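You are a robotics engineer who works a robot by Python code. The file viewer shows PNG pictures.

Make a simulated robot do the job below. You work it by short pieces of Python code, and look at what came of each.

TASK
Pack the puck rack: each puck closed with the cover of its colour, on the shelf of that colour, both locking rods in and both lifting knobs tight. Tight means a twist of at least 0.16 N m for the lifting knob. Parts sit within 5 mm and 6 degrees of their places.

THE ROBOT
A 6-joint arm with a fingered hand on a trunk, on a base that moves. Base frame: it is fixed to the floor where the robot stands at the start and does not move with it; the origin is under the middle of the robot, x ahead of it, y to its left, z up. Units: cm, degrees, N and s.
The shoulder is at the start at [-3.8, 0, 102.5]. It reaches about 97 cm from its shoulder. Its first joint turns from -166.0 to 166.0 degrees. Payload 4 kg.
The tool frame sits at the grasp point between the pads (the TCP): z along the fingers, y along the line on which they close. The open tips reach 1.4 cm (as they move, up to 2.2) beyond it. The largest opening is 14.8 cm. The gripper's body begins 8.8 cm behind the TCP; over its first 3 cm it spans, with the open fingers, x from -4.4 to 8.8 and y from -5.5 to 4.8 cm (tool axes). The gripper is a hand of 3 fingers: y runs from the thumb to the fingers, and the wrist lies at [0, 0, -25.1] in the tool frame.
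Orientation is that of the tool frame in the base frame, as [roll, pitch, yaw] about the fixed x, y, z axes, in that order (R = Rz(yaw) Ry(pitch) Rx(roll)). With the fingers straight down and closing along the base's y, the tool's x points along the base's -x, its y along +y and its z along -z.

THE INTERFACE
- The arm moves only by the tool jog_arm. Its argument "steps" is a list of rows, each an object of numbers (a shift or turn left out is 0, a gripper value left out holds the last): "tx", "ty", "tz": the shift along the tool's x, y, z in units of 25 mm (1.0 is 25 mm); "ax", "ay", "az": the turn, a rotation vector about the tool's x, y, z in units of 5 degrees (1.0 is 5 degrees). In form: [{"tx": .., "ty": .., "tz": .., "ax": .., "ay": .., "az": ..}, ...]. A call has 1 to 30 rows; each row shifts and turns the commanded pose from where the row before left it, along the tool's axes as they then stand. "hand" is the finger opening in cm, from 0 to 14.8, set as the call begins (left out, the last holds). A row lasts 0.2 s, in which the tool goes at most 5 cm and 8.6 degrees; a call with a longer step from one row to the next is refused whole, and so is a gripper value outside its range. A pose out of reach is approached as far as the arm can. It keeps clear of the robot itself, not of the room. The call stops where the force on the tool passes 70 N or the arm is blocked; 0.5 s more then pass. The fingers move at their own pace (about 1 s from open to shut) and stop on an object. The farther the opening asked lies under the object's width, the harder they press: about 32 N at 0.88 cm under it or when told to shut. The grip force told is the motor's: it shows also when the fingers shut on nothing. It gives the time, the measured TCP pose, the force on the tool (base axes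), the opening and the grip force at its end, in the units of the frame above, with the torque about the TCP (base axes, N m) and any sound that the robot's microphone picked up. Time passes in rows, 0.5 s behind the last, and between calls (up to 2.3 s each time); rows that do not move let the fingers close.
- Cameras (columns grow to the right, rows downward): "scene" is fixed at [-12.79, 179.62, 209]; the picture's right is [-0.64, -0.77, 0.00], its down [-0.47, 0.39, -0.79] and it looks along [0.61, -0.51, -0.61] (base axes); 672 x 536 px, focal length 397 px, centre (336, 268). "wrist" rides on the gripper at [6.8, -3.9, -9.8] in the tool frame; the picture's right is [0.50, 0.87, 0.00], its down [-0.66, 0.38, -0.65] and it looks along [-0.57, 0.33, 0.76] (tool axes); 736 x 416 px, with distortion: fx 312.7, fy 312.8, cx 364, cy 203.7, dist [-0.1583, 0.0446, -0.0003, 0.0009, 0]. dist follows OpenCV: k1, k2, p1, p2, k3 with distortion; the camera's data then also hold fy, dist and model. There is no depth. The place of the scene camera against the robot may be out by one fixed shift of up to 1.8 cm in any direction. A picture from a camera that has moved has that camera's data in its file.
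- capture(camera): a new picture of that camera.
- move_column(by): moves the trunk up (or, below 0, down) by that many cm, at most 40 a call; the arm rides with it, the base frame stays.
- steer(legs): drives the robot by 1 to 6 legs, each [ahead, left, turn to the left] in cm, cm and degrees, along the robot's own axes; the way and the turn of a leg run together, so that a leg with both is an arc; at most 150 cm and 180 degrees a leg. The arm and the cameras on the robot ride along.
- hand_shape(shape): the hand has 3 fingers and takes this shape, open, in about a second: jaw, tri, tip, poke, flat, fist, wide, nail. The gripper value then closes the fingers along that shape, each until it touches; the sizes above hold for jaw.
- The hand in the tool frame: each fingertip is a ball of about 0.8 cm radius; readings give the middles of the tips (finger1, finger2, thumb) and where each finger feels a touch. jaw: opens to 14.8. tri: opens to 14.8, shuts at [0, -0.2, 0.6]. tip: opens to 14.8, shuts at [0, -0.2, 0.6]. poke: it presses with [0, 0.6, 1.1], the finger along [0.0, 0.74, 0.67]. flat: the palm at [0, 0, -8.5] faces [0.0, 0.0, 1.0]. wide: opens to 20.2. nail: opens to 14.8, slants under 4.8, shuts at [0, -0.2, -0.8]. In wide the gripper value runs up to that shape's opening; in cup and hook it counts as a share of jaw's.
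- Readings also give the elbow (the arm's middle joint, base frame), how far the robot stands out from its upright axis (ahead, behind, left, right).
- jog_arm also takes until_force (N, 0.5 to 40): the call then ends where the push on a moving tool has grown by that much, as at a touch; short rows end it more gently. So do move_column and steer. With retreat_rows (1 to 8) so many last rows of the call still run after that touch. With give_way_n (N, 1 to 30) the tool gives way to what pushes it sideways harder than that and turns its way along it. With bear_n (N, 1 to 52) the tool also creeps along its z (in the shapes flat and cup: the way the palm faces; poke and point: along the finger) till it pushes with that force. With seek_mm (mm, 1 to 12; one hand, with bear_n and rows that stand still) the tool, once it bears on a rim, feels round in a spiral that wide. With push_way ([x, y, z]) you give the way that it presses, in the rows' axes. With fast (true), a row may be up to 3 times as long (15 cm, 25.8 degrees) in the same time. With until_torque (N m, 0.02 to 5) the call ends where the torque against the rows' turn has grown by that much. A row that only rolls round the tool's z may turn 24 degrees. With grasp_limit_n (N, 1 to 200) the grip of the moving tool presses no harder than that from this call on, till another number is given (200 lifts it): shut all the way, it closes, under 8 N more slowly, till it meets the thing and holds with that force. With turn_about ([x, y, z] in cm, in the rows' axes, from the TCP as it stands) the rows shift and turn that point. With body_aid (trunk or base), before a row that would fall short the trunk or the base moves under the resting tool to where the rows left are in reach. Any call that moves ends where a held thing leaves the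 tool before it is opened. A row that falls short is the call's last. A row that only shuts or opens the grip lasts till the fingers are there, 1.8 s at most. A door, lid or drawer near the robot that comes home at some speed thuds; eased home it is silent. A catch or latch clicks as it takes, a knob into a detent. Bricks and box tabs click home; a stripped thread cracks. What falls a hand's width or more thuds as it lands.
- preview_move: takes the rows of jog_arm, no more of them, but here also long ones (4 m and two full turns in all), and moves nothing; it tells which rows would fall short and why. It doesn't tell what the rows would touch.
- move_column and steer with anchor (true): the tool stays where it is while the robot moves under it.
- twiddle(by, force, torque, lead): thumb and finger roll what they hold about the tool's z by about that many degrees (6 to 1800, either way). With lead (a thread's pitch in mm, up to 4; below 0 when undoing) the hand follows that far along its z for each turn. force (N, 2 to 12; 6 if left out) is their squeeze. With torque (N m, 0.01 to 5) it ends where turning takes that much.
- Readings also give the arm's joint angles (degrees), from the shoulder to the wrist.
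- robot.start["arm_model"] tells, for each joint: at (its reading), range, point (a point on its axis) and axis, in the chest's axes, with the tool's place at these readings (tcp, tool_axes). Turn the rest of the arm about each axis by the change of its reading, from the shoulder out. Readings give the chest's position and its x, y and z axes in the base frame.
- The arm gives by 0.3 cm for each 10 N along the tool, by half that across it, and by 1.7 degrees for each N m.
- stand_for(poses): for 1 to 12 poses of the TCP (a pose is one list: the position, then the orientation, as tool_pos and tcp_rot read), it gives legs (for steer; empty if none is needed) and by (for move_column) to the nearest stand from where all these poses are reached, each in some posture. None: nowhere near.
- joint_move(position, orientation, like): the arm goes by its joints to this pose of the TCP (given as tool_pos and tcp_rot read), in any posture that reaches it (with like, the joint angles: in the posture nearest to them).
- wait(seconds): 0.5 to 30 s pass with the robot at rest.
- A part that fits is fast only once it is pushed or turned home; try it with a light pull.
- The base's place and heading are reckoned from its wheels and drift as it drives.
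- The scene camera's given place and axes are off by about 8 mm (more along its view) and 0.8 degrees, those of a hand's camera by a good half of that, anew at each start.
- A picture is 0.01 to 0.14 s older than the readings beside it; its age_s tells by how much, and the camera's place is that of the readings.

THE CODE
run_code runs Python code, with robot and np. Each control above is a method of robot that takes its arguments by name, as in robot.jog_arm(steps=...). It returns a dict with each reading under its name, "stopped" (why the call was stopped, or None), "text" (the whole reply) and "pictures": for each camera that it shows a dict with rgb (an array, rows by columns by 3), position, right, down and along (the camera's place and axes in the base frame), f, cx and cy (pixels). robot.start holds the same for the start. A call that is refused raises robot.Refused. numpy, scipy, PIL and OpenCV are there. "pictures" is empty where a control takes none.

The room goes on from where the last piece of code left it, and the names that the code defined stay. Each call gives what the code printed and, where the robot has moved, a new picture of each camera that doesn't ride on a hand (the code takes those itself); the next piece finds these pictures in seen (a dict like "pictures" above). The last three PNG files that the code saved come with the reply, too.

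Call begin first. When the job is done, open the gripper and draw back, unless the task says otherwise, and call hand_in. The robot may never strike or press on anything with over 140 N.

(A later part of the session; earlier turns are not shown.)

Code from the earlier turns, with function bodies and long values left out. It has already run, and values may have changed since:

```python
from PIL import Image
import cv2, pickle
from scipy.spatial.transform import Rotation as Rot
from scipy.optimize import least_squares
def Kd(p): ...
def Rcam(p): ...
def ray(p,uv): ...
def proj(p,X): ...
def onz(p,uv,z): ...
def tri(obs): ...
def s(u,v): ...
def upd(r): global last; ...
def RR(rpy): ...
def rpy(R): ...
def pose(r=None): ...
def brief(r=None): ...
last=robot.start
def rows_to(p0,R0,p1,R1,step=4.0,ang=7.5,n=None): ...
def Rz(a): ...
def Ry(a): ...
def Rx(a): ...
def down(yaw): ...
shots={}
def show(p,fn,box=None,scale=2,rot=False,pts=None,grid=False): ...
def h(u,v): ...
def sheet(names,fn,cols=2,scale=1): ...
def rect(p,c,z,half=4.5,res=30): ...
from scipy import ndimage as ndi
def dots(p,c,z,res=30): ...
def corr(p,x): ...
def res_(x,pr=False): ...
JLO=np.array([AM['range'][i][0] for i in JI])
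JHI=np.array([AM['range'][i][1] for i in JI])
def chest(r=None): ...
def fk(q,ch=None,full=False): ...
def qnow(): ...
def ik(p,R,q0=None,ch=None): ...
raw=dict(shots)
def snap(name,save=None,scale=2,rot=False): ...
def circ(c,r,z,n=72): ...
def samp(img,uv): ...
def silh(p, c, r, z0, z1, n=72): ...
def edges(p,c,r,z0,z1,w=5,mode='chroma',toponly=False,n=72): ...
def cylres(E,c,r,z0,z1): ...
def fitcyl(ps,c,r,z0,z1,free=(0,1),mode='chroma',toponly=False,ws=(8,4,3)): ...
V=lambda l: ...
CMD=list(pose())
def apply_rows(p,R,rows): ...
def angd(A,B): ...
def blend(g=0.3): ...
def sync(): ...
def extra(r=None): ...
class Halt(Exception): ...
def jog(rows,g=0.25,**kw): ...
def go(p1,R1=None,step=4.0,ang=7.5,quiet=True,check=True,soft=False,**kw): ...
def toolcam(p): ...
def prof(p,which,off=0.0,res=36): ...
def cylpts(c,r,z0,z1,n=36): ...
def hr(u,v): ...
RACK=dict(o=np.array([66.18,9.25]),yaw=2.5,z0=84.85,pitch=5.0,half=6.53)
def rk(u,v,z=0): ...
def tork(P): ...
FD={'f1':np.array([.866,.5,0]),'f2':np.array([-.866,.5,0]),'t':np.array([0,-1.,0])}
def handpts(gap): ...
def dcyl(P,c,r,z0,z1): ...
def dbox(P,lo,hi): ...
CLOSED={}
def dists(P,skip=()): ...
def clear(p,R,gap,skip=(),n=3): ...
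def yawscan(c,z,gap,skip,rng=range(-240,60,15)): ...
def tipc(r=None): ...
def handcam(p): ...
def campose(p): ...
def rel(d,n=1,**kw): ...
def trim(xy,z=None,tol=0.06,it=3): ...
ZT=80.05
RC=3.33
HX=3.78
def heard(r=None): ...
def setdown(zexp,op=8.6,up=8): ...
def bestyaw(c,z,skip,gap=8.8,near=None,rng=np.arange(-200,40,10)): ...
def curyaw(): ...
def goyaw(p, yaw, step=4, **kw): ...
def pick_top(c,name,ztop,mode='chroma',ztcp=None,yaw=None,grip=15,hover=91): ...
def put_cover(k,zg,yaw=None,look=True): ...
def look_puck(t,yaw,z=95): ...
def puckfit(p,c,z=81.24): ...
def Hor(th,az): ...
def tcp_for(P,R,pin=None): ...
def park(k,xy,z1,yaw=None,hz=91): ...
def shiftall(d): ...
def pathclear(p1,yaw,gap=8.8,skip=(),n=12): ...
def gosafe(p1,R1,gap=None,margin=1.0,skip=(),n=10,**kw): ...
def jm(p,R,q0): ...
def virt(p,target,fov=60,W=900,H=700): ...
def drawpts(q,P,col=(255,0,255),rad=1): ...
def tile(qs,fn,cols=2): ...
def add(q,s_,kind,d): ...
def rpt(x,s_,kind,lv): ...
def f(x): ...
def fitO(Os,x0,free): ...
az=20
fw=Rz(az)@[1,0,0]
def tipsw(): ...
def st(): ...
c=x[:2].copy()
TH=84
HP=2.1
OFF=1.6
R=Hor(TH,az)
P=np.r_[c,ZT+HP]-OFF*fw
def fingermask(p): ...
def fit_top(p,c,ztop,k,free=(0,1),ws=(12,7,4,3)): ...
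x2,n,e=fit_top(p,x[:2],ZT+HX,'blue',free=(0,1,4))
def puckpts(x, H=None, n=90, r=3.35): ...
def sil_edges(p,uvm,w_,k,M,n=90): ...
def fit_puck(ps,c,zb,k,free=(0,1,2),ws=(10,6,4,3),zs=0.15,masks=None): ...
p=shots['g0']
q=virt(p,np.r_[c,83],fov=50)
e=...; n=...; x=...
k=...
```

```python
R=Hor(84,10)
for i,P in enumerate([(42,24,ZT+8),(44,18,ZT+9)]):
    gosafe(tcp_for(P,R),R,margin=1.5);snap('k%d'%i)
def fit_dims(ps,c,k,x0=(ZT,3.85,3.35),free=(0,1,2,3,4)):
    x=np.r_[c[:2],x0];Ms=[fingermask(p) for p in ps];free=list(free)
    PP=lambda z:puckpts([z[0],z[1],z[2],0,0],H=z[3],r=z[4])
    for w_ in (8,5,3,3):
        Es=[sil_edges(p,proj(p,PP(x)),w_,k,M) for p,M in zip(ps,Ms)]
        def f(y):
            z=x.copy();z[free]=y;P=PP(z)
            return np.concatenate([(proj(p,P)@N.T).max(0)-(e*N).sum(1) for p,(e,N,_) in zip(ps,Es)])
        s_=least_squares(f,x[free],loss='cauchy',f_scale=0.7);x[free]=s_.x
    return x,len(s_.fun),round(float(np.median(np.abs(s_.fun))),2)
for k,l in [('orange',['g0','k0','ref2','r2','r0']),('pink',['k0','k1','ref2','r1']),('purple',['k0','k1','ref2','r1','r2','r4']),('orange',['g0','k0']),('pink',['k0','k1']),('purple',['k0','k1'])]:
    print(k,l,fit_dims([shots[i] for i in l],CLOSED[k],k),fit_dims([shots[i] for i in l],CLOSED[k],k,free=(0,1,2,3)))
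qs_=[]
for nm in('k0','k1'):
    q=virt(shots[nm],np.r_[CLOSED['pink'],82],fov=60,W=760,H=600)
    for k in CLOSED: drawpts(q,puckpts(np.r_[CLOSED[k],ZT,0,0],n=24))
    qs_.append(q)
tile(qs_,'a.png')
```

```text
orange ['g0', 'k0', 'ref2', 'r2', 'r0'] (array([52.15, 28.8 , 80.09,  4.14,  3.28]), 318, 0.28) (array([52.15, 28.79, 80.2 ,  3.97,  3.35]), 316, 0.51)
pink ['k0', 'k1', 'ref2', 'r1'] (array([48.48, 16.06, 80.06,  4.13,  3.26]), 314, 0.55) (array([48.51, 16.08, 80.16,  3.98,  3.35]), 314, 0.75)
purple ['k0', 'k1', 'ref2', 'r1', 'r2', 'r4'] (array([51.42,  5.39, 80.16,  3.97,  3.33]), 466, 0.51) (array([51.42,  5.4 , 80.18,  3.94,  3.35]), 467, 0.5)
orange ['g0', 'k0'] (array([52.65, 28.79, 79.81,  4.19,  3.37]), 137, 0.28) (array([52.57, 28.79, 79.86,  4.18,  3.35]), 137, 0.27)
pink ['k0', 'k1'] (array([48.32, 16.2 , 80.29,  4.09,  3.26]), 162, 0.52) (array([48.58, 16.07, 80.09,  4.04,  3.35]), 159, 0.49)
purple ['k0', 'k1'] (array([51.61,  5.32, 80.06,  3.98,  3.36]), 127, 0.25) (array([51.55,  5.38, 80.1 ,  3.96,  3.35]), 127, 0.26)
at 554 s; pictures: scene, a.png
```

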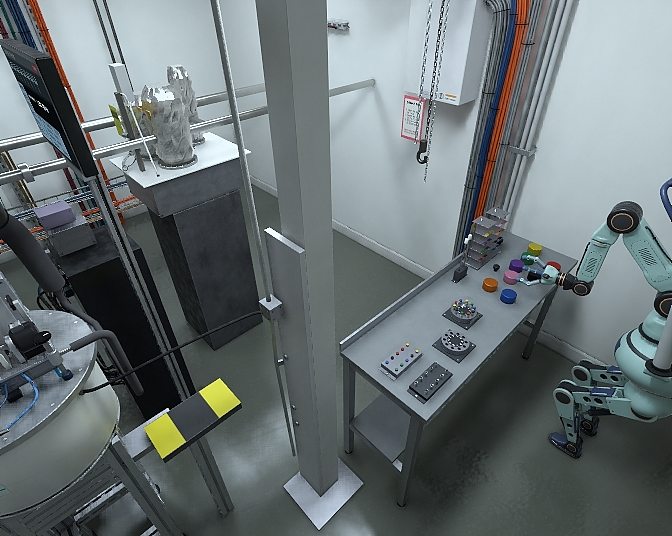

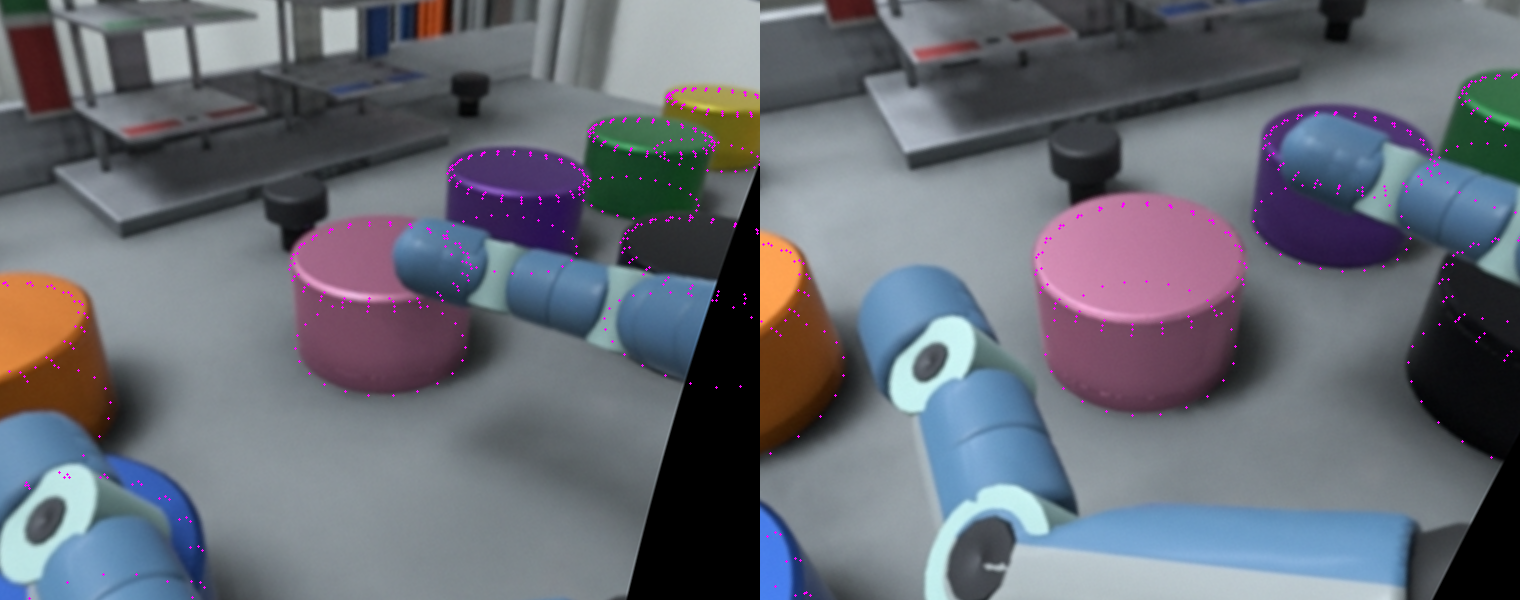

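```python
HX=4.0;ZT=80.1;RC=3.32
CLOSED.update(orange=np.array([52.2,28.8]),pink=np.array([48.5,16.07]),purple=np.array([51.45,5.38]))
x,n,e=fit_puck([shots['g0']],CLOSED['blue'],ZT,'blue');print(x,n,e);CLOSED['blue']=x[:2]
S=dict(seen['scene'])
t_,R_=pose();P,Rr,L=handpts(10)
off=proj(S,np.r_[CLOSED['orange'],84.1])[0]
print(off)
show(S,'a.png',box=(490,235,610,310),scale=12,pts=proj(S,P[L=='body']@R_.T+t_)[::1])
show(S,'b.png',box=(490,235,610,310),scale=12)
```

```text
[41.95 29.87 80.22  0.    0.  ] 65 0.18
[488.34 286.01]
at 554 s; pictures: a.png, b.png
```

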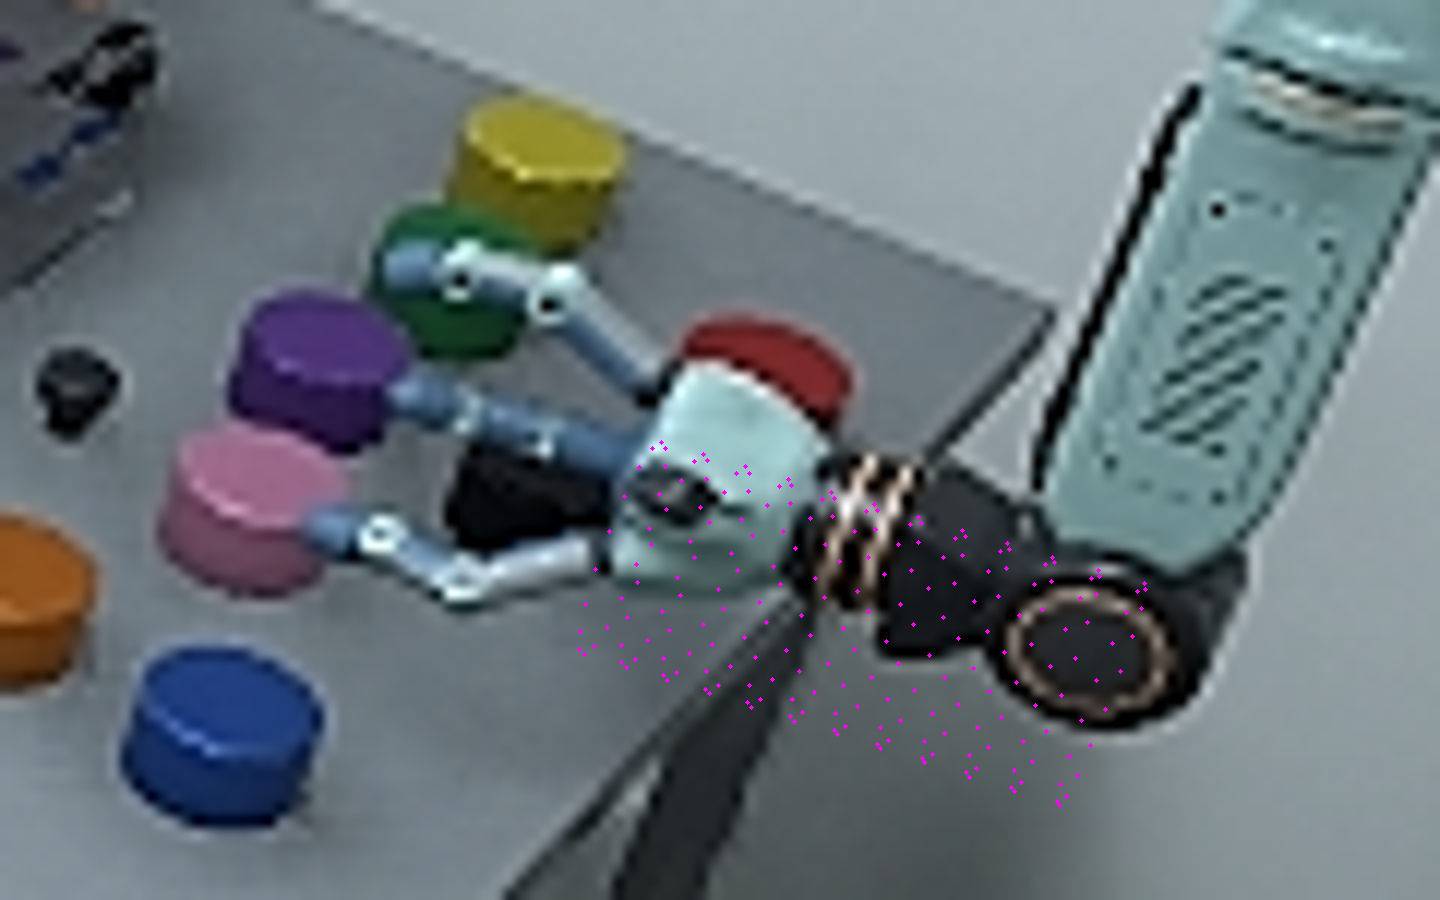

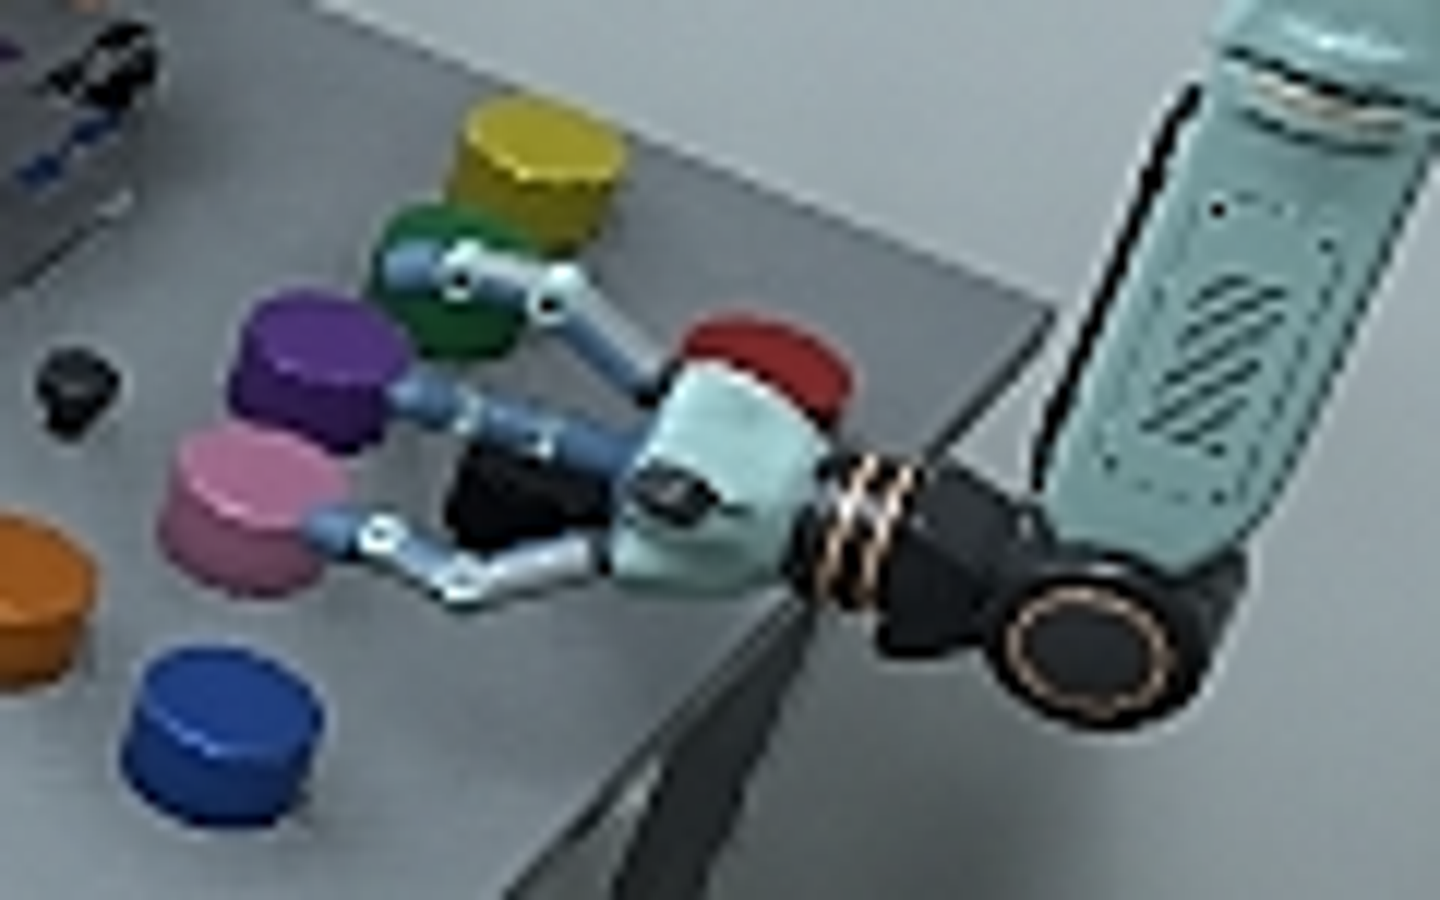

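```python
_d0=dists
def dists(P,skip=()):
    D=_d0(P,skip)
    for k,c in CLOSED.items():
        if 'X'+k in D:
            zb=c[2] if len(c)>2 else ZT;D['X'+k]=dcyl(P,c,RC,zb,zb+HX)
    D['table']=dbox(P,(30,-26,70),(80,110,ZT))
    return {k:v for k,v in D.items() if k not in skip}
PIN=-2.2*FD['f1']+np.array([0,0,0.6])
HELD={}
def pinw():
    T=tipsw();return (T[1]+T[2])/2
def hgo(P,th,az,gap=None,margin=0.8,skip=(),**kw):
    R=Hor(th,az);return gosafe(tcp_for(P,R),R,gap=gap,margin=margin,skip=skip,**kw)
def pinch(k,th,az,hp=2.2,off=0.15,hover=4.6,last_hand=5.9,mar=0.25):
    c=np.array(CLOSED[k],float);zb=c[2] if len(c)>2 else ZT;c=c[:2];fw=Rz(az)@[1,0,0];R=Hor(th,az)
    if abs(last['finger_gap']-9.3)>0.35: jog([{}]*4,hand=9.3,grasp_limit_n=200)
    cur=CMD[0]+CMD[1]@PIN
    P=np.r_[c,zb+hp]-off*fw
    if np.linalg.norm(cur[:2]-P[:2])>3:
        zt=max(cur[2],zb+hp+hover+1,92.5)
        gosafe(CMD[0]+[0,0,zt-cur[2]],CMD[1].copy(),margin=0.2,step=3)
        hgo(np.r_[P[:2],zt],th,az)
    hgo(P+[0,0,hover],th,az,step=2,margin=0.3)
    p=snap('pk');x,n,e=fit_puck([p],c,zb,k);print(' seen',k,x[:3],'expected',c,n,e)
    if np.linalg.norm(x[:2]-c)>0.9 or e>1.0 or n<25 or abs(x[2]-zb)>0.45:
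        q=virt(p,np.r_[c,zb+3],fov=60);drawpts(q,puckpts(x,n=30));tile([q],'a.png',1);raise Halt('not where expected')
    c=(c+x[:2])/2;P=np.r_[c,zb+hp]-off*fw
    print(' clear',clear(tcp_for(P,R),R,9.3,('X'+k,),2))
    hgo(P+[0,0,1.2],th,az,step=1.2,until_force=4,margin=mar,skip=('X'+k,))
    hgo(P,th,az,step=0.4,until_force=3,margin=mar,skip=('X'+k,))
    p=snap('pk2');x,n,e=fit_puck([p],c,zb,k,free=(0,1));print(' down',x[:3],n,e)
    if np.linalg.norm(x[:2]-c)>0.9:
        q=virt(p,np.r_[c,zb+3],fov=70);drawpts(q,puckpts(x,n=30));tile([q],'a.png',1);raise Halt('moved')
    for hh in (7.3,6.6,last_hand): jog([{}]*5,hand=hh,grasp_limit_n=14)
    st()
    tc=last.get('touch')
    if tc is None or tc[1] is None or tc[2] is None or last['grip_force']<7: raise Halt('no pinch')
    t_,R_=pose();pw=pinw();lat=np.cross([0,0,1],fw)
    cc=np.r_[c,zb];cc=cc+lat*((pw-cc)@lat)
    HELD.clear();HELD.update(k=k,rel=R_.T@(cc-t_),th=th,hp=pw[2]-zb,off=(cc-pw)@fw)
    print(' held',HELD,'top tip',np.round(tipsw()[0][2]-zb,2))
    snap('held0');del CLOSED[k]
    rel([0,0,1.2],n=3);r=upd(robot.wait(seconds=0.6));print(' weight',r.get('mean force'),r['finger_gap'])
    if r['mean force'][2]>-0.8: raise Halt('no weight')
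    snap('held1')
def heldgap():
    T=np.array(last['fingertips']);return {k_:2*(np.hypot(*T[i,:2])-.8) for i,k_ in enumerate(('f1','f2','t'))}
def heldpos():
    t_,R_=pose();return t_+R_@HELD['rel']
def carry(B,az,margin=0.5,skip=(),**kw):
    R=Hor(HELD['th'],az);return gosafe(np.array(B,float)-R@HELD['rel'],R,gap=heldgap(),margin=margin,skip=skip,**kw)
def lower_touch(zexp,maxbelow=0.35):
    r=upd(robot.wait(seconds=0.5));f0=r['mean force'][2]
    for i in range(14):
        d=-0.25 if heldpos()[2]-zexp>0.45 else -0.1
        t_=CMD[1].T@[0,0,d]/2.5
        r=jog([dict(tx=float(t_[0]),ty=float(t_[1]),tz=float(t_[2])),{},{},{}],g=0)
        fz=r['mean force'][2]
        if fz>f0+1.0: break
        if heldpos()[2]<zexp-maxbelow: raise Halt('no touch')
    print(' touch at',heldpos(),r['mean force'],heard())
def pinch_place(xy,zb,az,zt=89.5):
    k=HELD['k'];b=heldpos();fw=Rz(az)@[1,0,0]
    gosafe(CMD[0]+[0,0,max(zt-b[2],0)],CMD[1].copy(),gap=heldgap(),margin=0.2,step=2.5)
    carry(np.r_[xy,max(zt,b[2])],az,step=3)
    carry(np.r_[xy,zb+0.8],az,step=1.5,until_force=4,margin=0.3)
    d=np.r_[np.array(xy)-heldpos()[:2],0]
    if np.linalg.norm(d)>0.1: rel(d)
    lower_touch(zb);b=heldpos()
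    jog([{}]*4,hand=7.4);jog([{}]*4,hand=9.3);print(' released',heard())
    CLOSED[k]=np.r_[b[:2],zb];HELD.clear()
    rel([0,0,1.0],n=2,until_force=4);rel([0,0,3.6],n=3,until_force=4)
    p=snap('pl');x,n,e=fit_puck([p],b[:2],zb,k);print(' placed',x[:3],n,e)
    return p
pinch('pink',82,-5 if False else 22)
```

```text
seen pink [48.63 16.08 80.19] expected [48.5  16.07] 66 0.44
 clear [(-1.07, 'Xblack', 'f2'), (0.49, 'table', 'f2')]
Traceback (most recent call last):
  File "code60", line 77, in <module>
    pinch('pink',82,-5 if False else 22)
    ~~~~~^^^^^^^^^^^^^^^^^^^^^^^^^^^^^^^
  File "code60", line 31, in pinch
    hgo(P+[0,0,1.2],th,az,step=1.2,until_force=4,margin=mar,skip=('X'+k,))
    ~~~^^^^^^^^^^^^^^^^^^^^^^^^^^^^^^^^^^^^^^^^^^^^^^^^^^^^^^^^^^^^^^^^^^^
  File "code60", line 15, in hgo
    R=Hor(th,az);return gosafe(tcp_for(P,R),R,gap=gap,margin=margin,skip=skip,**kw)
                        ~~~~~~^^^^^^^^^^^^^^^^^^^^^^^^^^^^^^^^^^^^^^^^^^^^^^^^^^^^^
  File "code44", line 7, in gosafe
    if cl[0]<margin: raise Halt('clearance %s'%(cl,))
                     ^^^^^^^^^^^^^^^^^^^^^^^^^^^^^^^^
Halt: clearance (-0.76, 'Xblack', 'f2')
at 557 s; pictures: scene
```

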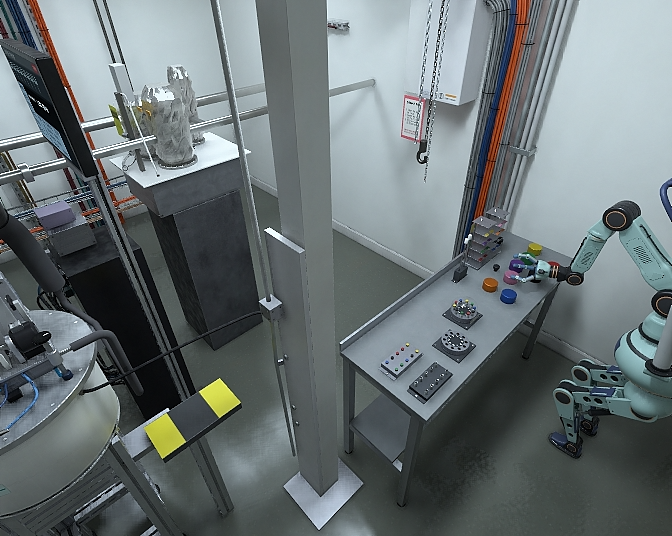

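```python
def azscan(P,th,skip=(),gap=9.3,rng=range(-40,45,5)):
    out=[]
    for az in rng:
        R=Hor(th,az);cl=clear(tcp_for(P,R),R,gap,tuple(skip)+('table',),1)[0]
        q,e=ik(tcp_for(P,R),R,[0,40,125,0,-75,60]);okk=e<0.05 and (q>JLO+3).all() and (q<JHI-2).all()
        out.append((az,cl[0],cl[1][:4],'' if okk else 'NO'))
    print(' '.join('%d:%.1f/%s%s'%o for o in out))
azscan(np.r_[CLOSED['pink'],ZT+2.2],82,['Xpink'])
azscan((41,41,ZT+2.2),82,['Xpink'])
azscan(np.r_[CLOSED['black'],ZT+2.2],82,['Xblack'])
azscan(np.r_[CLOSED['orange'],ZT+6.2],82,['Xorange'])
azscan(np.r_[CLOSED['yellow'],ZT+6.2],82,['Xyellow'])
azscan(np.r_[CLOSED['red'],ZT+2.2],82,['Xred'])
```

```text
-40:-0.8/Xblu -35:0.1/Xblu -30:0.9/Xblu -25:1.9/Xblu -20:2.1/Xbla -15:1.7/Xbla -10:1.2/Xbla -5:0.7/Xbla 0:0.4/Xbla 5:0.2/Xbla 10:-0.0/Xbla 15:-0.4/Xbla 20:-0.8/Xbla 25:-1.3/Xbla 30:-1.5/Xbla 35:-1.9/Xbla 40:-2.3/Xbla
-40:0.6/carA -35:1.0/carA -30:1.3/carA -25:1.4/carA -20:1.5/carA -15:1.6/carA -10:1.8/carA -5:2.0/carA 0:2.1/Xblu 5:1.7/Xblu 10:1.4/Xblu 15:1.1/Xblu 20:0.8/Xblu 25:0.5/Xblu 30:0.1/Xblu 35:-0.4/Xblu 40:-0.8/Xblu
-40:3.3/Xpin -35:3.6/Xpin -30:3.7/Xpin -25:3.8/Xpin -20:3.8/Xred -15:3.5/Xred -10:3.1/Xred -5:2.9/Xred 0:2.6/Xred 5:2.2/Xred 10:1.8/Xred 15:1.3/Xred 20:0.9/Xred 25:0.7/Xred 30:0.5/Xred 35:0.2/Xred 40:-0.2/Xred
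-40:0.8/Xblu -35:0.8/Xblu -30:1.0/Xblu -25:1.0/Xblu -20:1.0/Xblu -15:1.0/Xblu -10:1.0/Xblu -5:1.0/Xblu 0:1.0/Xblu 5:1.0/Xblu 10:1.0/Xblu 15:1.0/Xblu 20:0.9/Xblu 25:0.8/Xblu 30:0.8/Xblu 35:0.8/Xblu 40:0.8/Xblu
-40:0.8/Xgre -35:0.8/Xgre -30:0.8/Xgre -25:0.8/Xgre -20:0.8/Xgre -15:0.9/Xgre -10:1.2/Xgre -5:1.6/Xgre 0:1.9/Xgre 5:2.1/Xgre 10:2.2/Xgre 15:2.2/Xgre 20:2.4/Xgre 25:2.5/Xgre 30:2.7/Xgre 35:3.0/Xgre 40:2.0/wall
-40:1.3/Xbla -35:1.9/Xbla -30:2.4/Xbla -25:3.0/Xbla -20:3.5/Xbla -15:3.8/Xbla -10:4.0/Xbla -5:4.1/Xbla 0:4.2/Xbla 5:4.4/Xbla 10:4.6/Xbla 15:4.9/Xbla 20:5.2/Xbla 25:5.5/Xbla 30:5.9/Xbla 35:6.3/Xbla 40:6.7/Xbla
at 557 s; pictures: none, as the robot has not moved
```

```python
hgo(np.r_[CLOSED['pink'],ZT+7.5],82,22,step=2,margin=0.3)
hgo(np.r_[CLOSED['pink'],ZT+7.5],82,-15,step=2,margin=0.5)
pinch('pink',82,-15)
def pair(a,b,fn='a.png'): Image.fromarray(np.hstack([raw[a]['rgb'][20:330,190:540],raw[b]['rgb'][20:330,190:540]])).resize((1400,620),Image.BICUBIC).save(fn)
pair('held0','held1')
```

```text
seen pink [48.34 15.89 80.11] expected [48.5  16.07] 62 0.47
 clear [(0.49, 'table', 'f2'), (1.57, 'Xblack', 'f2')]
 down [48.48 15.91 80.1 ] 73 0.55
gap 6.33 grip 13.7 [[1.76, 0.86, 0.12], [-3.6, 2.37, 0.64], [-0.03, -4.25, 0.63]] [None, [-3.28, 1.99, 0.76], [-0.2, -3.9, 0.74]] [-0.06, -0.02, 0.04]
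 held {'k': 'pink', 'rel': array([-3.85, -2.12,  1.03]), 'th': 82, 'hp': np.float64(2.388734275548586), 'off': np.float64(0.05812347638396613)} top tip 6.42
 weight [0.26, -0.3, -1.75] 6.25
at 570 s; pictures: scene, a.png
```

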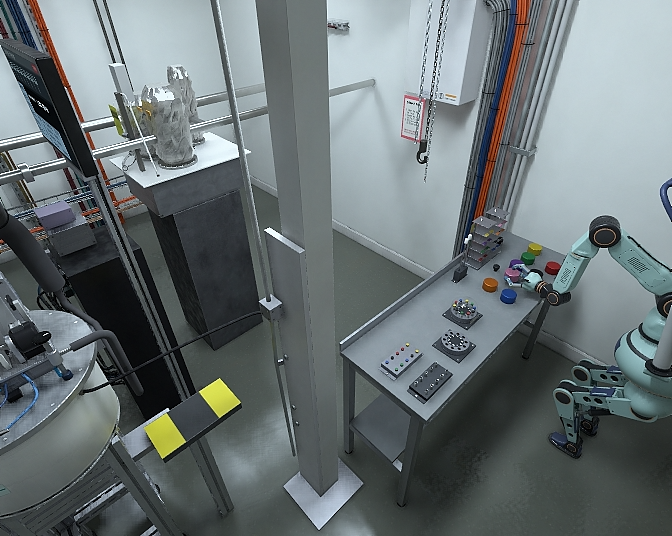

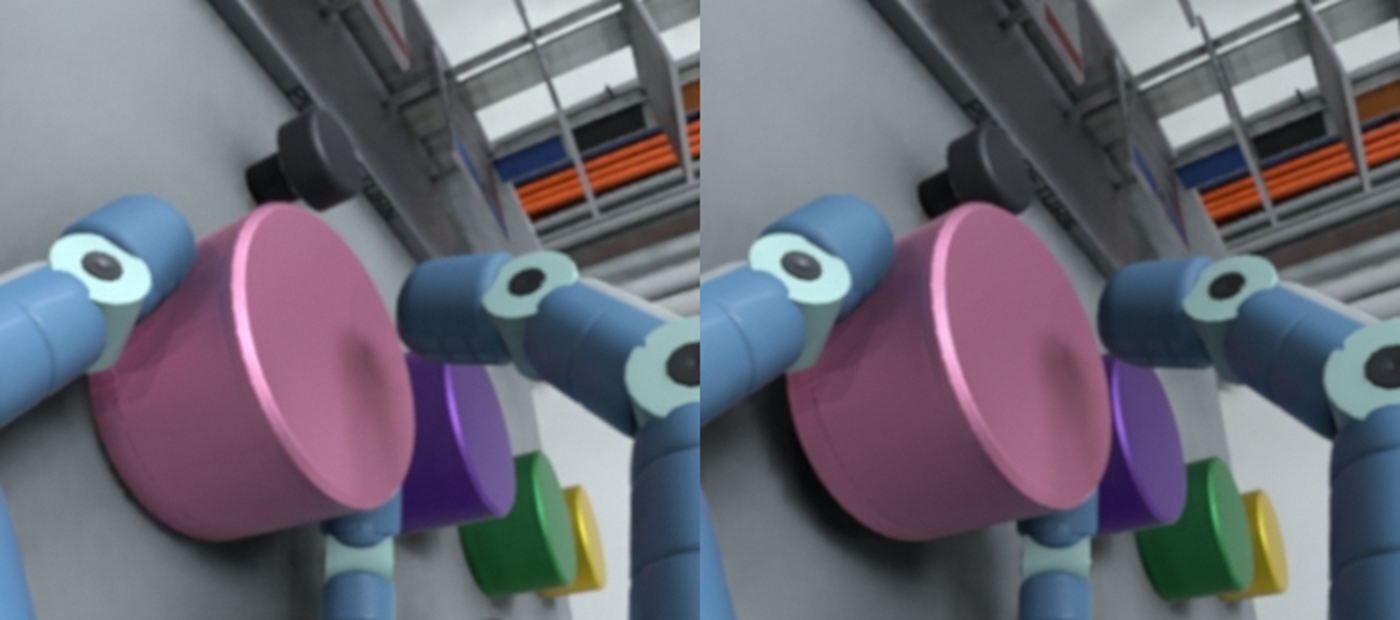

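```python
pinch_place((41.5,41),ZT,5,zt=86.5)
pinch('black',82,0)
pair('held0','held1')
```

```text
touch at [41.39 41.15 79.86] [0.07, 0.37, 1.33] []
 released []
 placed [41.64 41.22 80.1 ] 63 0.22
Traceback (most recent call last):
  File "code60", line 24, in pinch
    hgo(np.r_[P[:2],zt],th,az)
    ~~~^^^^^^^^^^^^^^^^^^^^^^^
  File "code60", line 15, in hgo
    R=Hor(th,az);return gosafe(tcp_for(P,R),R,gap=gap,margin=margin,skip=skip,**kw)
                        ~~~~~~^^^^^^^^^^^^^^^^^^^^^^^^^^^^^^^^^^^^^^^^^^^^^^^^^^^^^
  File "code44", line 8, in gosafe
    return go(p1,R1,**kw)
  File "code13", line 33, in go
    if 'short' in pv['text'] and 'no row' not in pv['text'].lower(): raise Halt(pv['text'])
                                                                     ^^^^^^^^^^^^^^^^^^^^^^
Halt: would fall short: row 7, 8, 9 (row 7: joint 3 at its end (1 is at the shoulder); short by 3.7 cm and 0.0 degrees; the last pose is in reach with the trunk moved by 10.0 cm; with body_aid the robot looks for a place from which the rows are in reach)
fingertips at the last pose, as now bent (base frame): [[41.9, 5.9, 99.9], [40.8, 1.2, 91.9], [40.8, 10.7, 91.9]]
at 591 s; pictures: scene
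```

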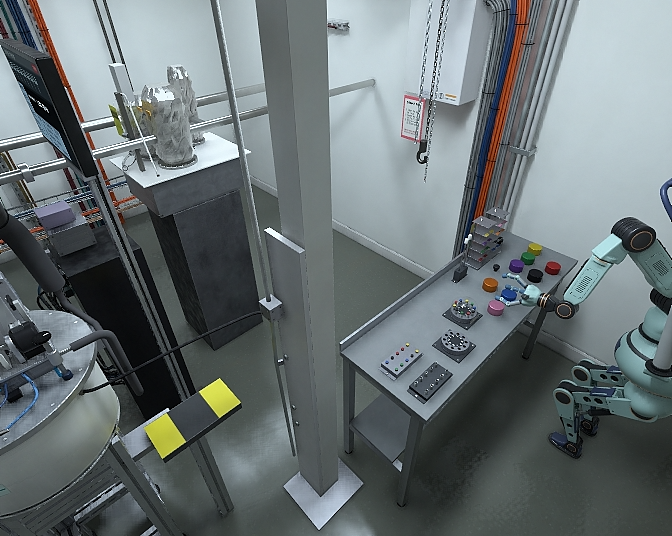

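```python
hgo((48,20,93),82,0)
r=upd(robot.move_column(by=6));sync();brief();print(r['chest position'],r['chest axes'],r['robot x, y, heading'])
for P,th,az in [((41.2,5.9,90),82,0),((41.2,5.9,90),82,-20),((41.2,5.9,82.3),82,-20),((38.2,-6.6,82.3),82,0),((38.2,-6.6,90),82,0),((38.2,-6.6,90),82,15),((51,-5,86),96,0),((51,-5,86),96,-15),((52.2,28.8,86),96,15),((66,2.6,87),96,2.6),((58,2.6,87),96,2.6),((58,2.6,97),96,2.6),((69,2.6,102),82,2.6)]:
    R=Hor(th,az);q,e=ik(tcp_for(P,R),R,[0,40,125,0,-75,60]);print(P,th,az,q.round(0),round(e,2))
```

```text
t 593.8 pos [47.54, 19.97, 101.19] rot [105.2, -59.2, 76.8] F [-0.9, 0.2, -0.1] T [0.0, 0.01, 0.04] gap 9.27 grip 0.1 stop None
[-12.81, 9.02, 108.66] [[0.9865, -0.0158, -0.1633], [0.016, 0.9999, 0.0], [0.1633, -0.0026, 0.9866]] [-6.73, 9.19, -0.8]
(41.2, 5.9, 90) 82 0 [  5.  39. 145.  -6. -96.  59.] 0.0
(41.2, 5.9, 90) 82 -20 [-12.  39. 142.  31. -92.  64.] 0.0
(41.2, 5.9, 82.3) 82 -20 [-11.  53. 135.  30. -98.  67.] 0.0
(38.2, -6.6, 82.3) 82 0 [  30.   55.  136.  -32. -100.   54.] 0.0
(38.2, -6.6, 90) 82 0 [ 31.  40. 143. -32. -94.  58.] 0.0
(38.2, -6.6, 90) 82 15 [ 40.  41. 135. -56. -89.  61.] 0.0
(51, -5, 86) 96 0 [  19.   57.  117.  -20. -100.   62.] 0.0
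(51, -5, 86) 96 -15 [  10.   56.  119.    5. -100.   62.] 0.0
(52.2, 28.8, 86) 96 15 [-19.  57. 114.   2. -96.  57.] 0.0
(66, 2.6, 87) 96 2.6 [  7.  59.  93. -11. -78.  65.] 0.0
(58, 2.6, 87) 96 2.6 [  9.  56. 109. -12. -91.  63.] 0.0
(58, 2.6, 97) 96 2.6 [  9.  41. 117. -12. -83.  64.] 0.0
(69, 2.6, 102) 82 2.6 [  7.  36.  95. -16. -43.  71.] 0.0
at 594 s; pictures: scene
```

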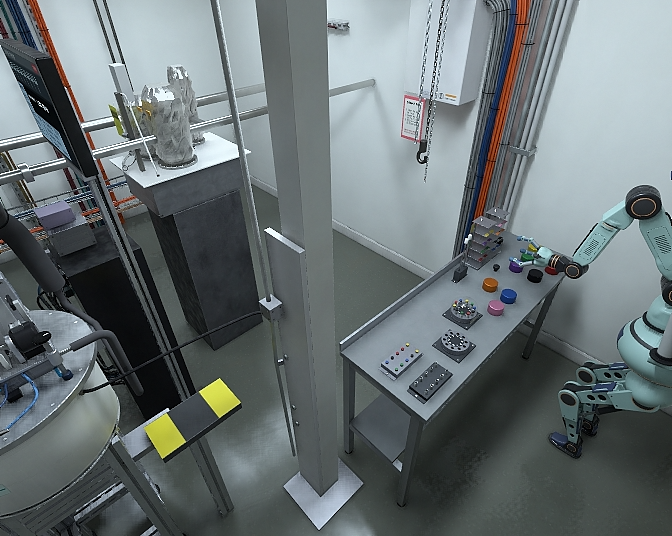

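```python
hgo((45,8,92),82,-20)
hgo(np.r_[CLOSED['black'][:2],ZT+8],82,-20)
pinch('black',82,-20)
pair('held0','held1')
p=pinch_place(CLOSED['orange'][:2],ZT+HX,10,zt=86.3)
q=virt(p,np.r_[CLOSED['orange'][:2],85],fov=70);tile([q],'b.png',1)
```

```text
seen black [41.32  5.95 80.12] expected [41.17  5.92] 64 0.25
 clear [(0.49, 'table', 'f2'), (3.91, 'Xred', 'f2')]
 down [41.25  5.95 80.1 ] 70 0.24
gap 6.25 grip 12.3 [[1.9, 1.07, 0.17], [-3.53, 2.56, 0.61], [0.03, -4.17, 0.59]] [None, [-3.33, 2.13, 0.66], [-0.15, -3.79, 0.6]] [0.12, 0.01, 0.1]
 held {'k': 'black', 'rel': array([-3.75, -1.96,  0.99]), 'th': 82, 'hp': np.float64(2.346875390268167), 'off': np.float64(0.05720863131860495)} top tip 6.47
 weight [0.02, 0.07, -1.44] 6.26
 touch at [52.3  28.83 83.99] [0.07, -0.12, 0.47] []
 released []
 placed [52.23 29.08 84.13] 62 0.23
at 622 s; pictures: scene, a.png, b.png
```

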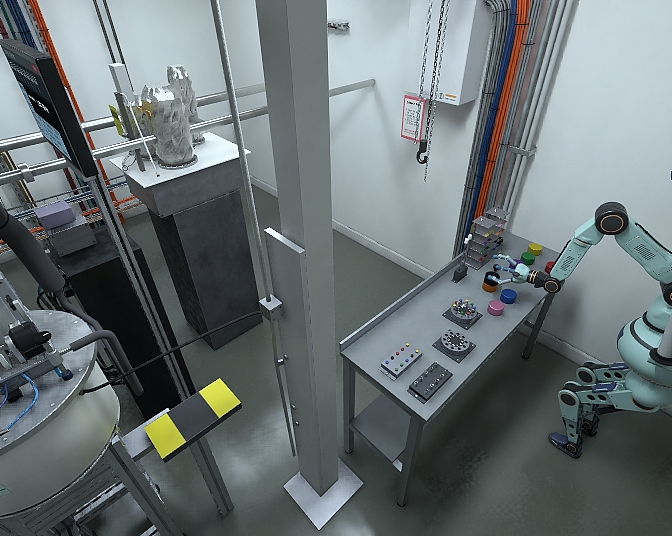

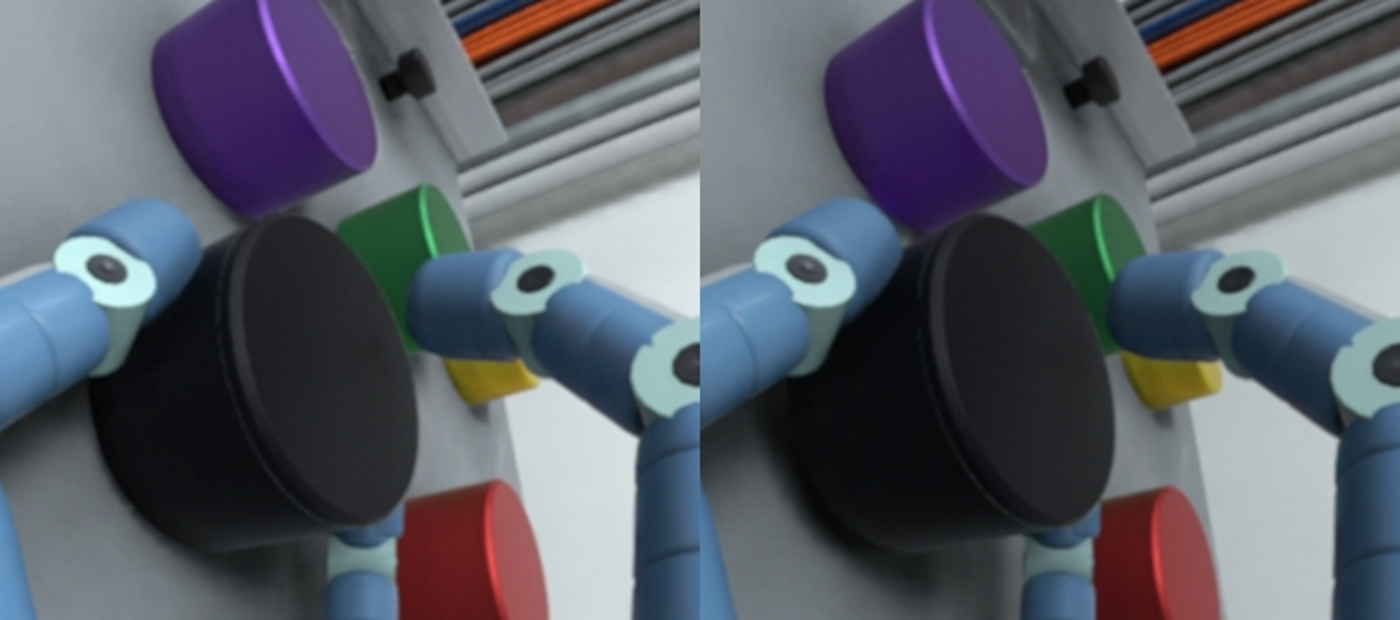

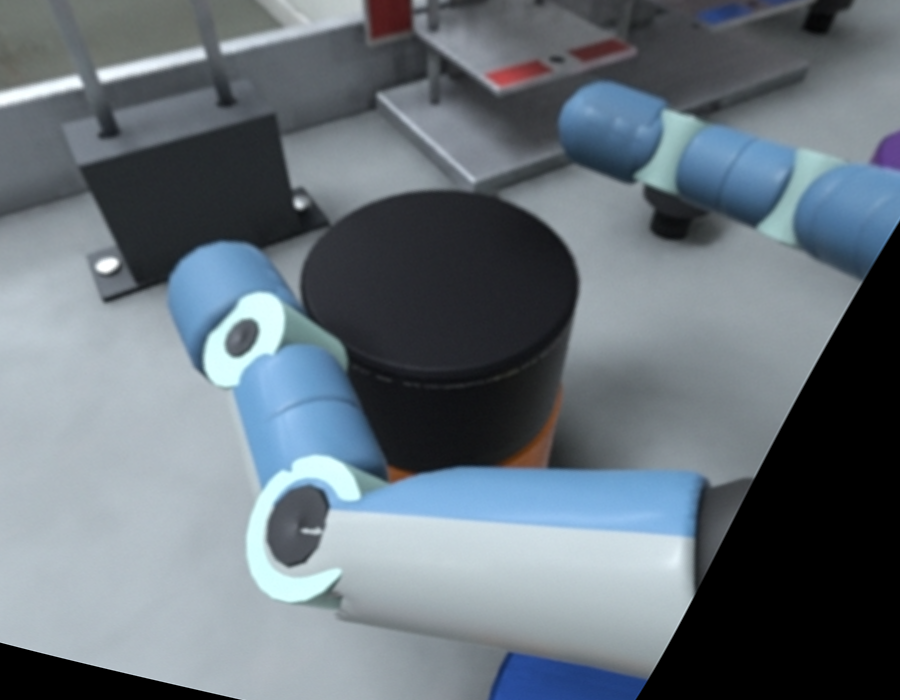

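```python
azscan(np.r_[CLOSED['purple'][:2],ZT+2.2],82,['Xpurple'],rng=range(-30,20,5))
pinch('purple',82,-10)
p=pinch_place(CLOSED['yellow'][:2],ZT+HX,0,zt=86.3)
q0=virt(p,np.r_[CLOSED['yellow'][:2],85],fov=70,W=760,H=600)
hgo((48,-10,93),82,0);hgo(np.r_[CLOSED['red'][:2],90],82,5)
pinch('red',82,5)
p=pinch_place(CLOSED['green'][:2],ZT+HX,-15,zt=86.0)
q1=virt(p,np.r_[CLOSED['green'][:2],85],fov=70,W=760,H=600);tile([q0,q1],'b.png')
```

```text
-30:2.5/Xgre -25:2.2/Xgre -20:2.0/Xgre -15:1.8/Xgre -10:1.5/Xgre -5:1.2/Xgre 0:0.8/Xgre 5:0.5/Xgre 10:0.3/Xgre 15:-0.0/Xgre
 seen purple [51.49  5.44 80.08] expected [51.45  5.38] 65 0.27
 clear [(0.49, 'table', 'f2'), (1.61, 'Xgreen', 'f2')]
 down [51.5   5.43 80.1 ] 75 0.24
gap 6.31 grip 13.6 [[1.93, 1.08, 0.14], [-3.65, 2.41, 0.52], [-0.01, -4.27, 0.59]] [None, [-3.3, 2.03, 0.63], [-0.23, -3.79, 0.51]] [-0.02, -0.16, -0.17]
 held {'k': 'purple', 'rel': array([-3.82, -2.08,  0.97]), 'th': 82, 'hp': np.float64(2.333173332655548), 'off': np.float64(0.0951966067454942)} top tip 6.61
 weight [0.15, 0.07, -1.25] 6.33
 touch at [ 52.74 -15.26  84.15] [-0.12, 0.1, 1.96] []
 released []
 placed [ 52.63 -15.19  84.15] 65 0.24
 seen red [38.51 -6.63 80.1 ] expected [38.2  -6.63] 63 0.4
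 clear [(0.49, 'table', 'f2'), (9.37, 'Xgreen', 'f1')]
 down [38.35 -6.58 80.1 ] 69 1.42
gap 6.35 grip 13.3 [[1.85, 1.04, 0.11], [-3.57, 2.36, 0.59], [0.01, -4.41, 0.54]] [None, [-3.3, 1.92, 0.52], [-0.26, -3.93, 0.66]] [-0.15, -0.05, 0.01]
 held {'k': 'red', 'rel': array([-3.77, -2.18,  1.08]), 'th': 82, 'hp': np.float64(2.348153821749733), 'off': np.float64(0.19248096615252155)} top tip 6.55
 weight [-0.07, 0.05, -0.91] 6.39
 touch at [50.88 -5.14 84.16] [-0.43, -0.2, 2.24] []
 released []
 placed [50.74 -5.16 84.17] 67 0.27
at 681 s; pictures: scene, b.png
```

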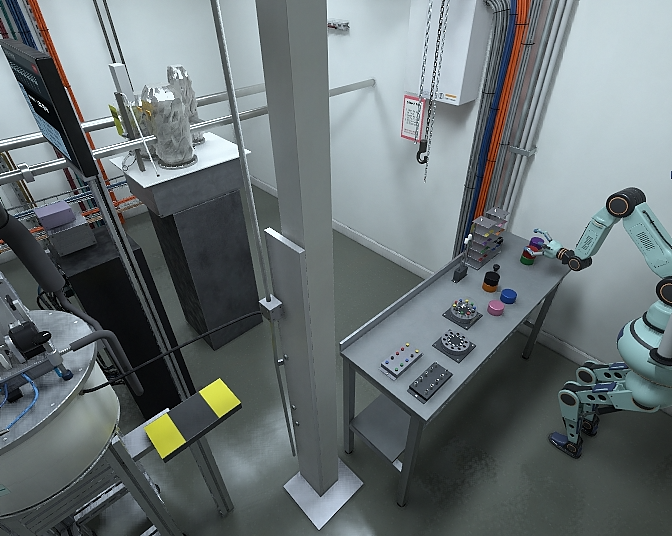

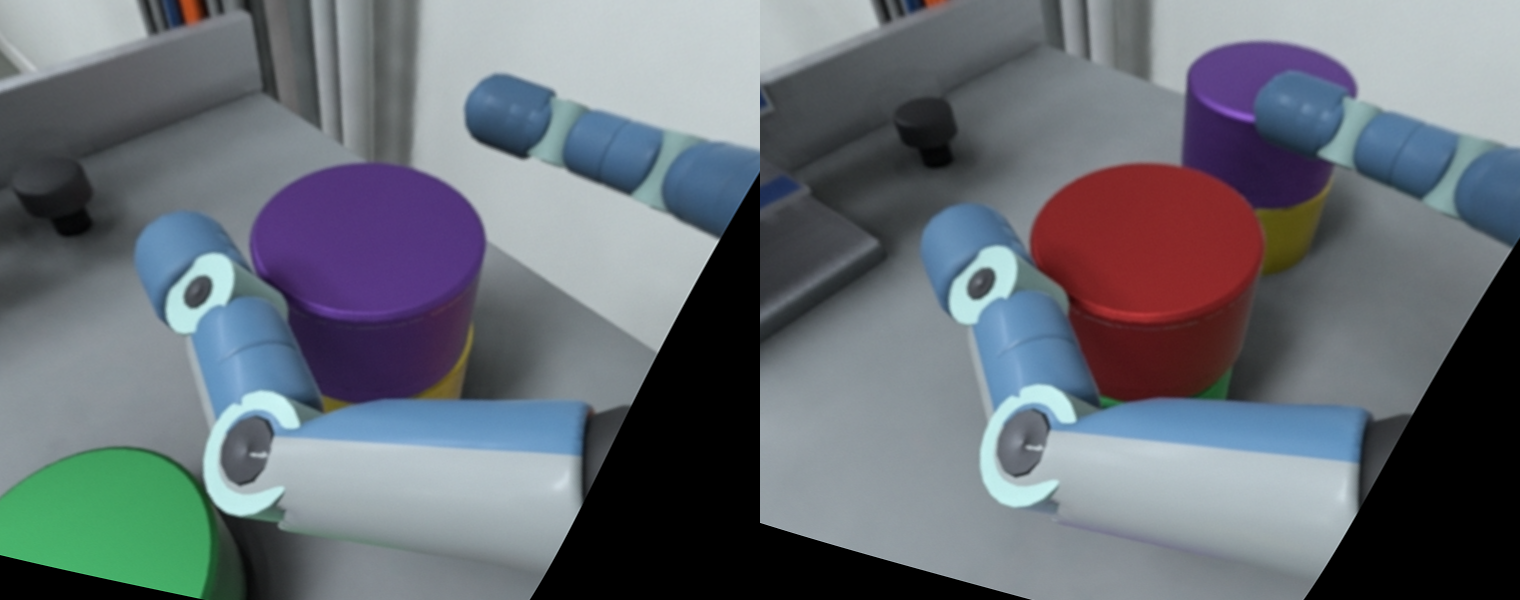

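```python
_hp0=handpts
def handpts(gap):
    P,Rr,L=_hp0(gap);Rr=Rr.copy();m=np.isin(L,['f1','f2','t']);Rr[m]=np.minimum(Rr[m],0.88);Rr[L=='body']=0.25
    return P,Rr,L
for th in (94,97):
    R=Hor(th,RACK['yaw'])
    for u in (-0.4,0,0.4):
        P=rk(u,6.49,RACK['z0']+2.05)
        print(th,u,'hold',clear(tcp_for(P+[0,0,.35],R),R,{'f1':2.8,'f2':7.2,'t':7.2},n=3),'rel',clear(tcp_for(P,R),R,7.4,n=2))
azscan(np.r_[CLOSED['red'][:2],ZT+6],96,['Xred'],rng=range(-35,5,5))
pinch('red',96,-20,hp=1.85,off=0.6)
pair('held0','held1')
```

```text
94 -0.4 hold [(0.94, 'shL1', 'f1'), (1.19, 'shL2', 'f1'), (1.2, 'shL0', 'f2')] rel [(-0.08, 'shL2', 'f1'), (0.85, 'shL0', 'f2')]
94 0 hold [(0.93, 'shL2', 'f1'), (0.94, 'shL1', 'f1'), (1.1, 'shL0', 'f2')] rel [(-0.26, 'shL2', 'f1'), (0.77, 'shL0', 'f2')]
94 0.4 hold [(0.71, 'shL2', 'f1'), (0.94, 'shL1', 'f1'), (1.04, 'shL0', 'f2')] rel [(-0.45, 'shL2', 'f1'), (0.72, 'shL0', 'f2')]
97 -0.4 hold [(0.92, 'shL1', 'f1'), (1.13, 'shL0', 'f2'), (1.32, 'knob1', 'body')] rel [(0.14, 'shL2', 'f1'), (0.79, 'shL0', 'f2')]
97 0 hold [(0.92, 'shL1', 'f1'), (1.03, 'shL0', 'f2'), (1.11, 'knob1', 'body')] rel [(-0.04, 'shL2', 'f1'), (0.7, 'shL0', 'f2')]
97 0.4 hold [(0.92, 'shL1', 'f1'), (0.95, 'shL0', 'f2'), (0.97, 'shL2', 'f1')] rel [(-0.21, 'shL2', 'f1'), (0.64, 'shL0', 'f2')]
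-35:1.1/Xgre -30:1.1/Xgre -25:1.1/Xgre -20:1.1/Xgre -15:1.1/Xgre -10:1.1/Xgre -5:1.1/Xgre 0:1.1/Xgre
 seen red [50.8  -5.22 84.31] expected [50.88 -5.14] 65 0.29
 clear [(1.0, 'Xgreen', 't'), (1.29, 'table', 'body')]
 down [50.92 -5.22 84.1 ] 77 1.26
gap 6.27 grip 12.5 [[1.86, 1.13, 0.21], [-3.51, 2.32, 0.55], [0.04, -4.27, 0.64]] [None, [-3.32, 1.82, 0.62], [-0.13, -3.82, 0.7]] [0.06, -0.16, 0.01]
 held {'k': 'red', 'rel': array([-3.55, -2.03,  1.04]), 'th': 96, 'hp': np.float64(2.0431289675457407), 'off': np.float64(0.6601275429559242)} top tip 6.15
 weight [-0.09, -0.23, -1.39] 6.35
at 691 s; pictures: scene, a.png
```

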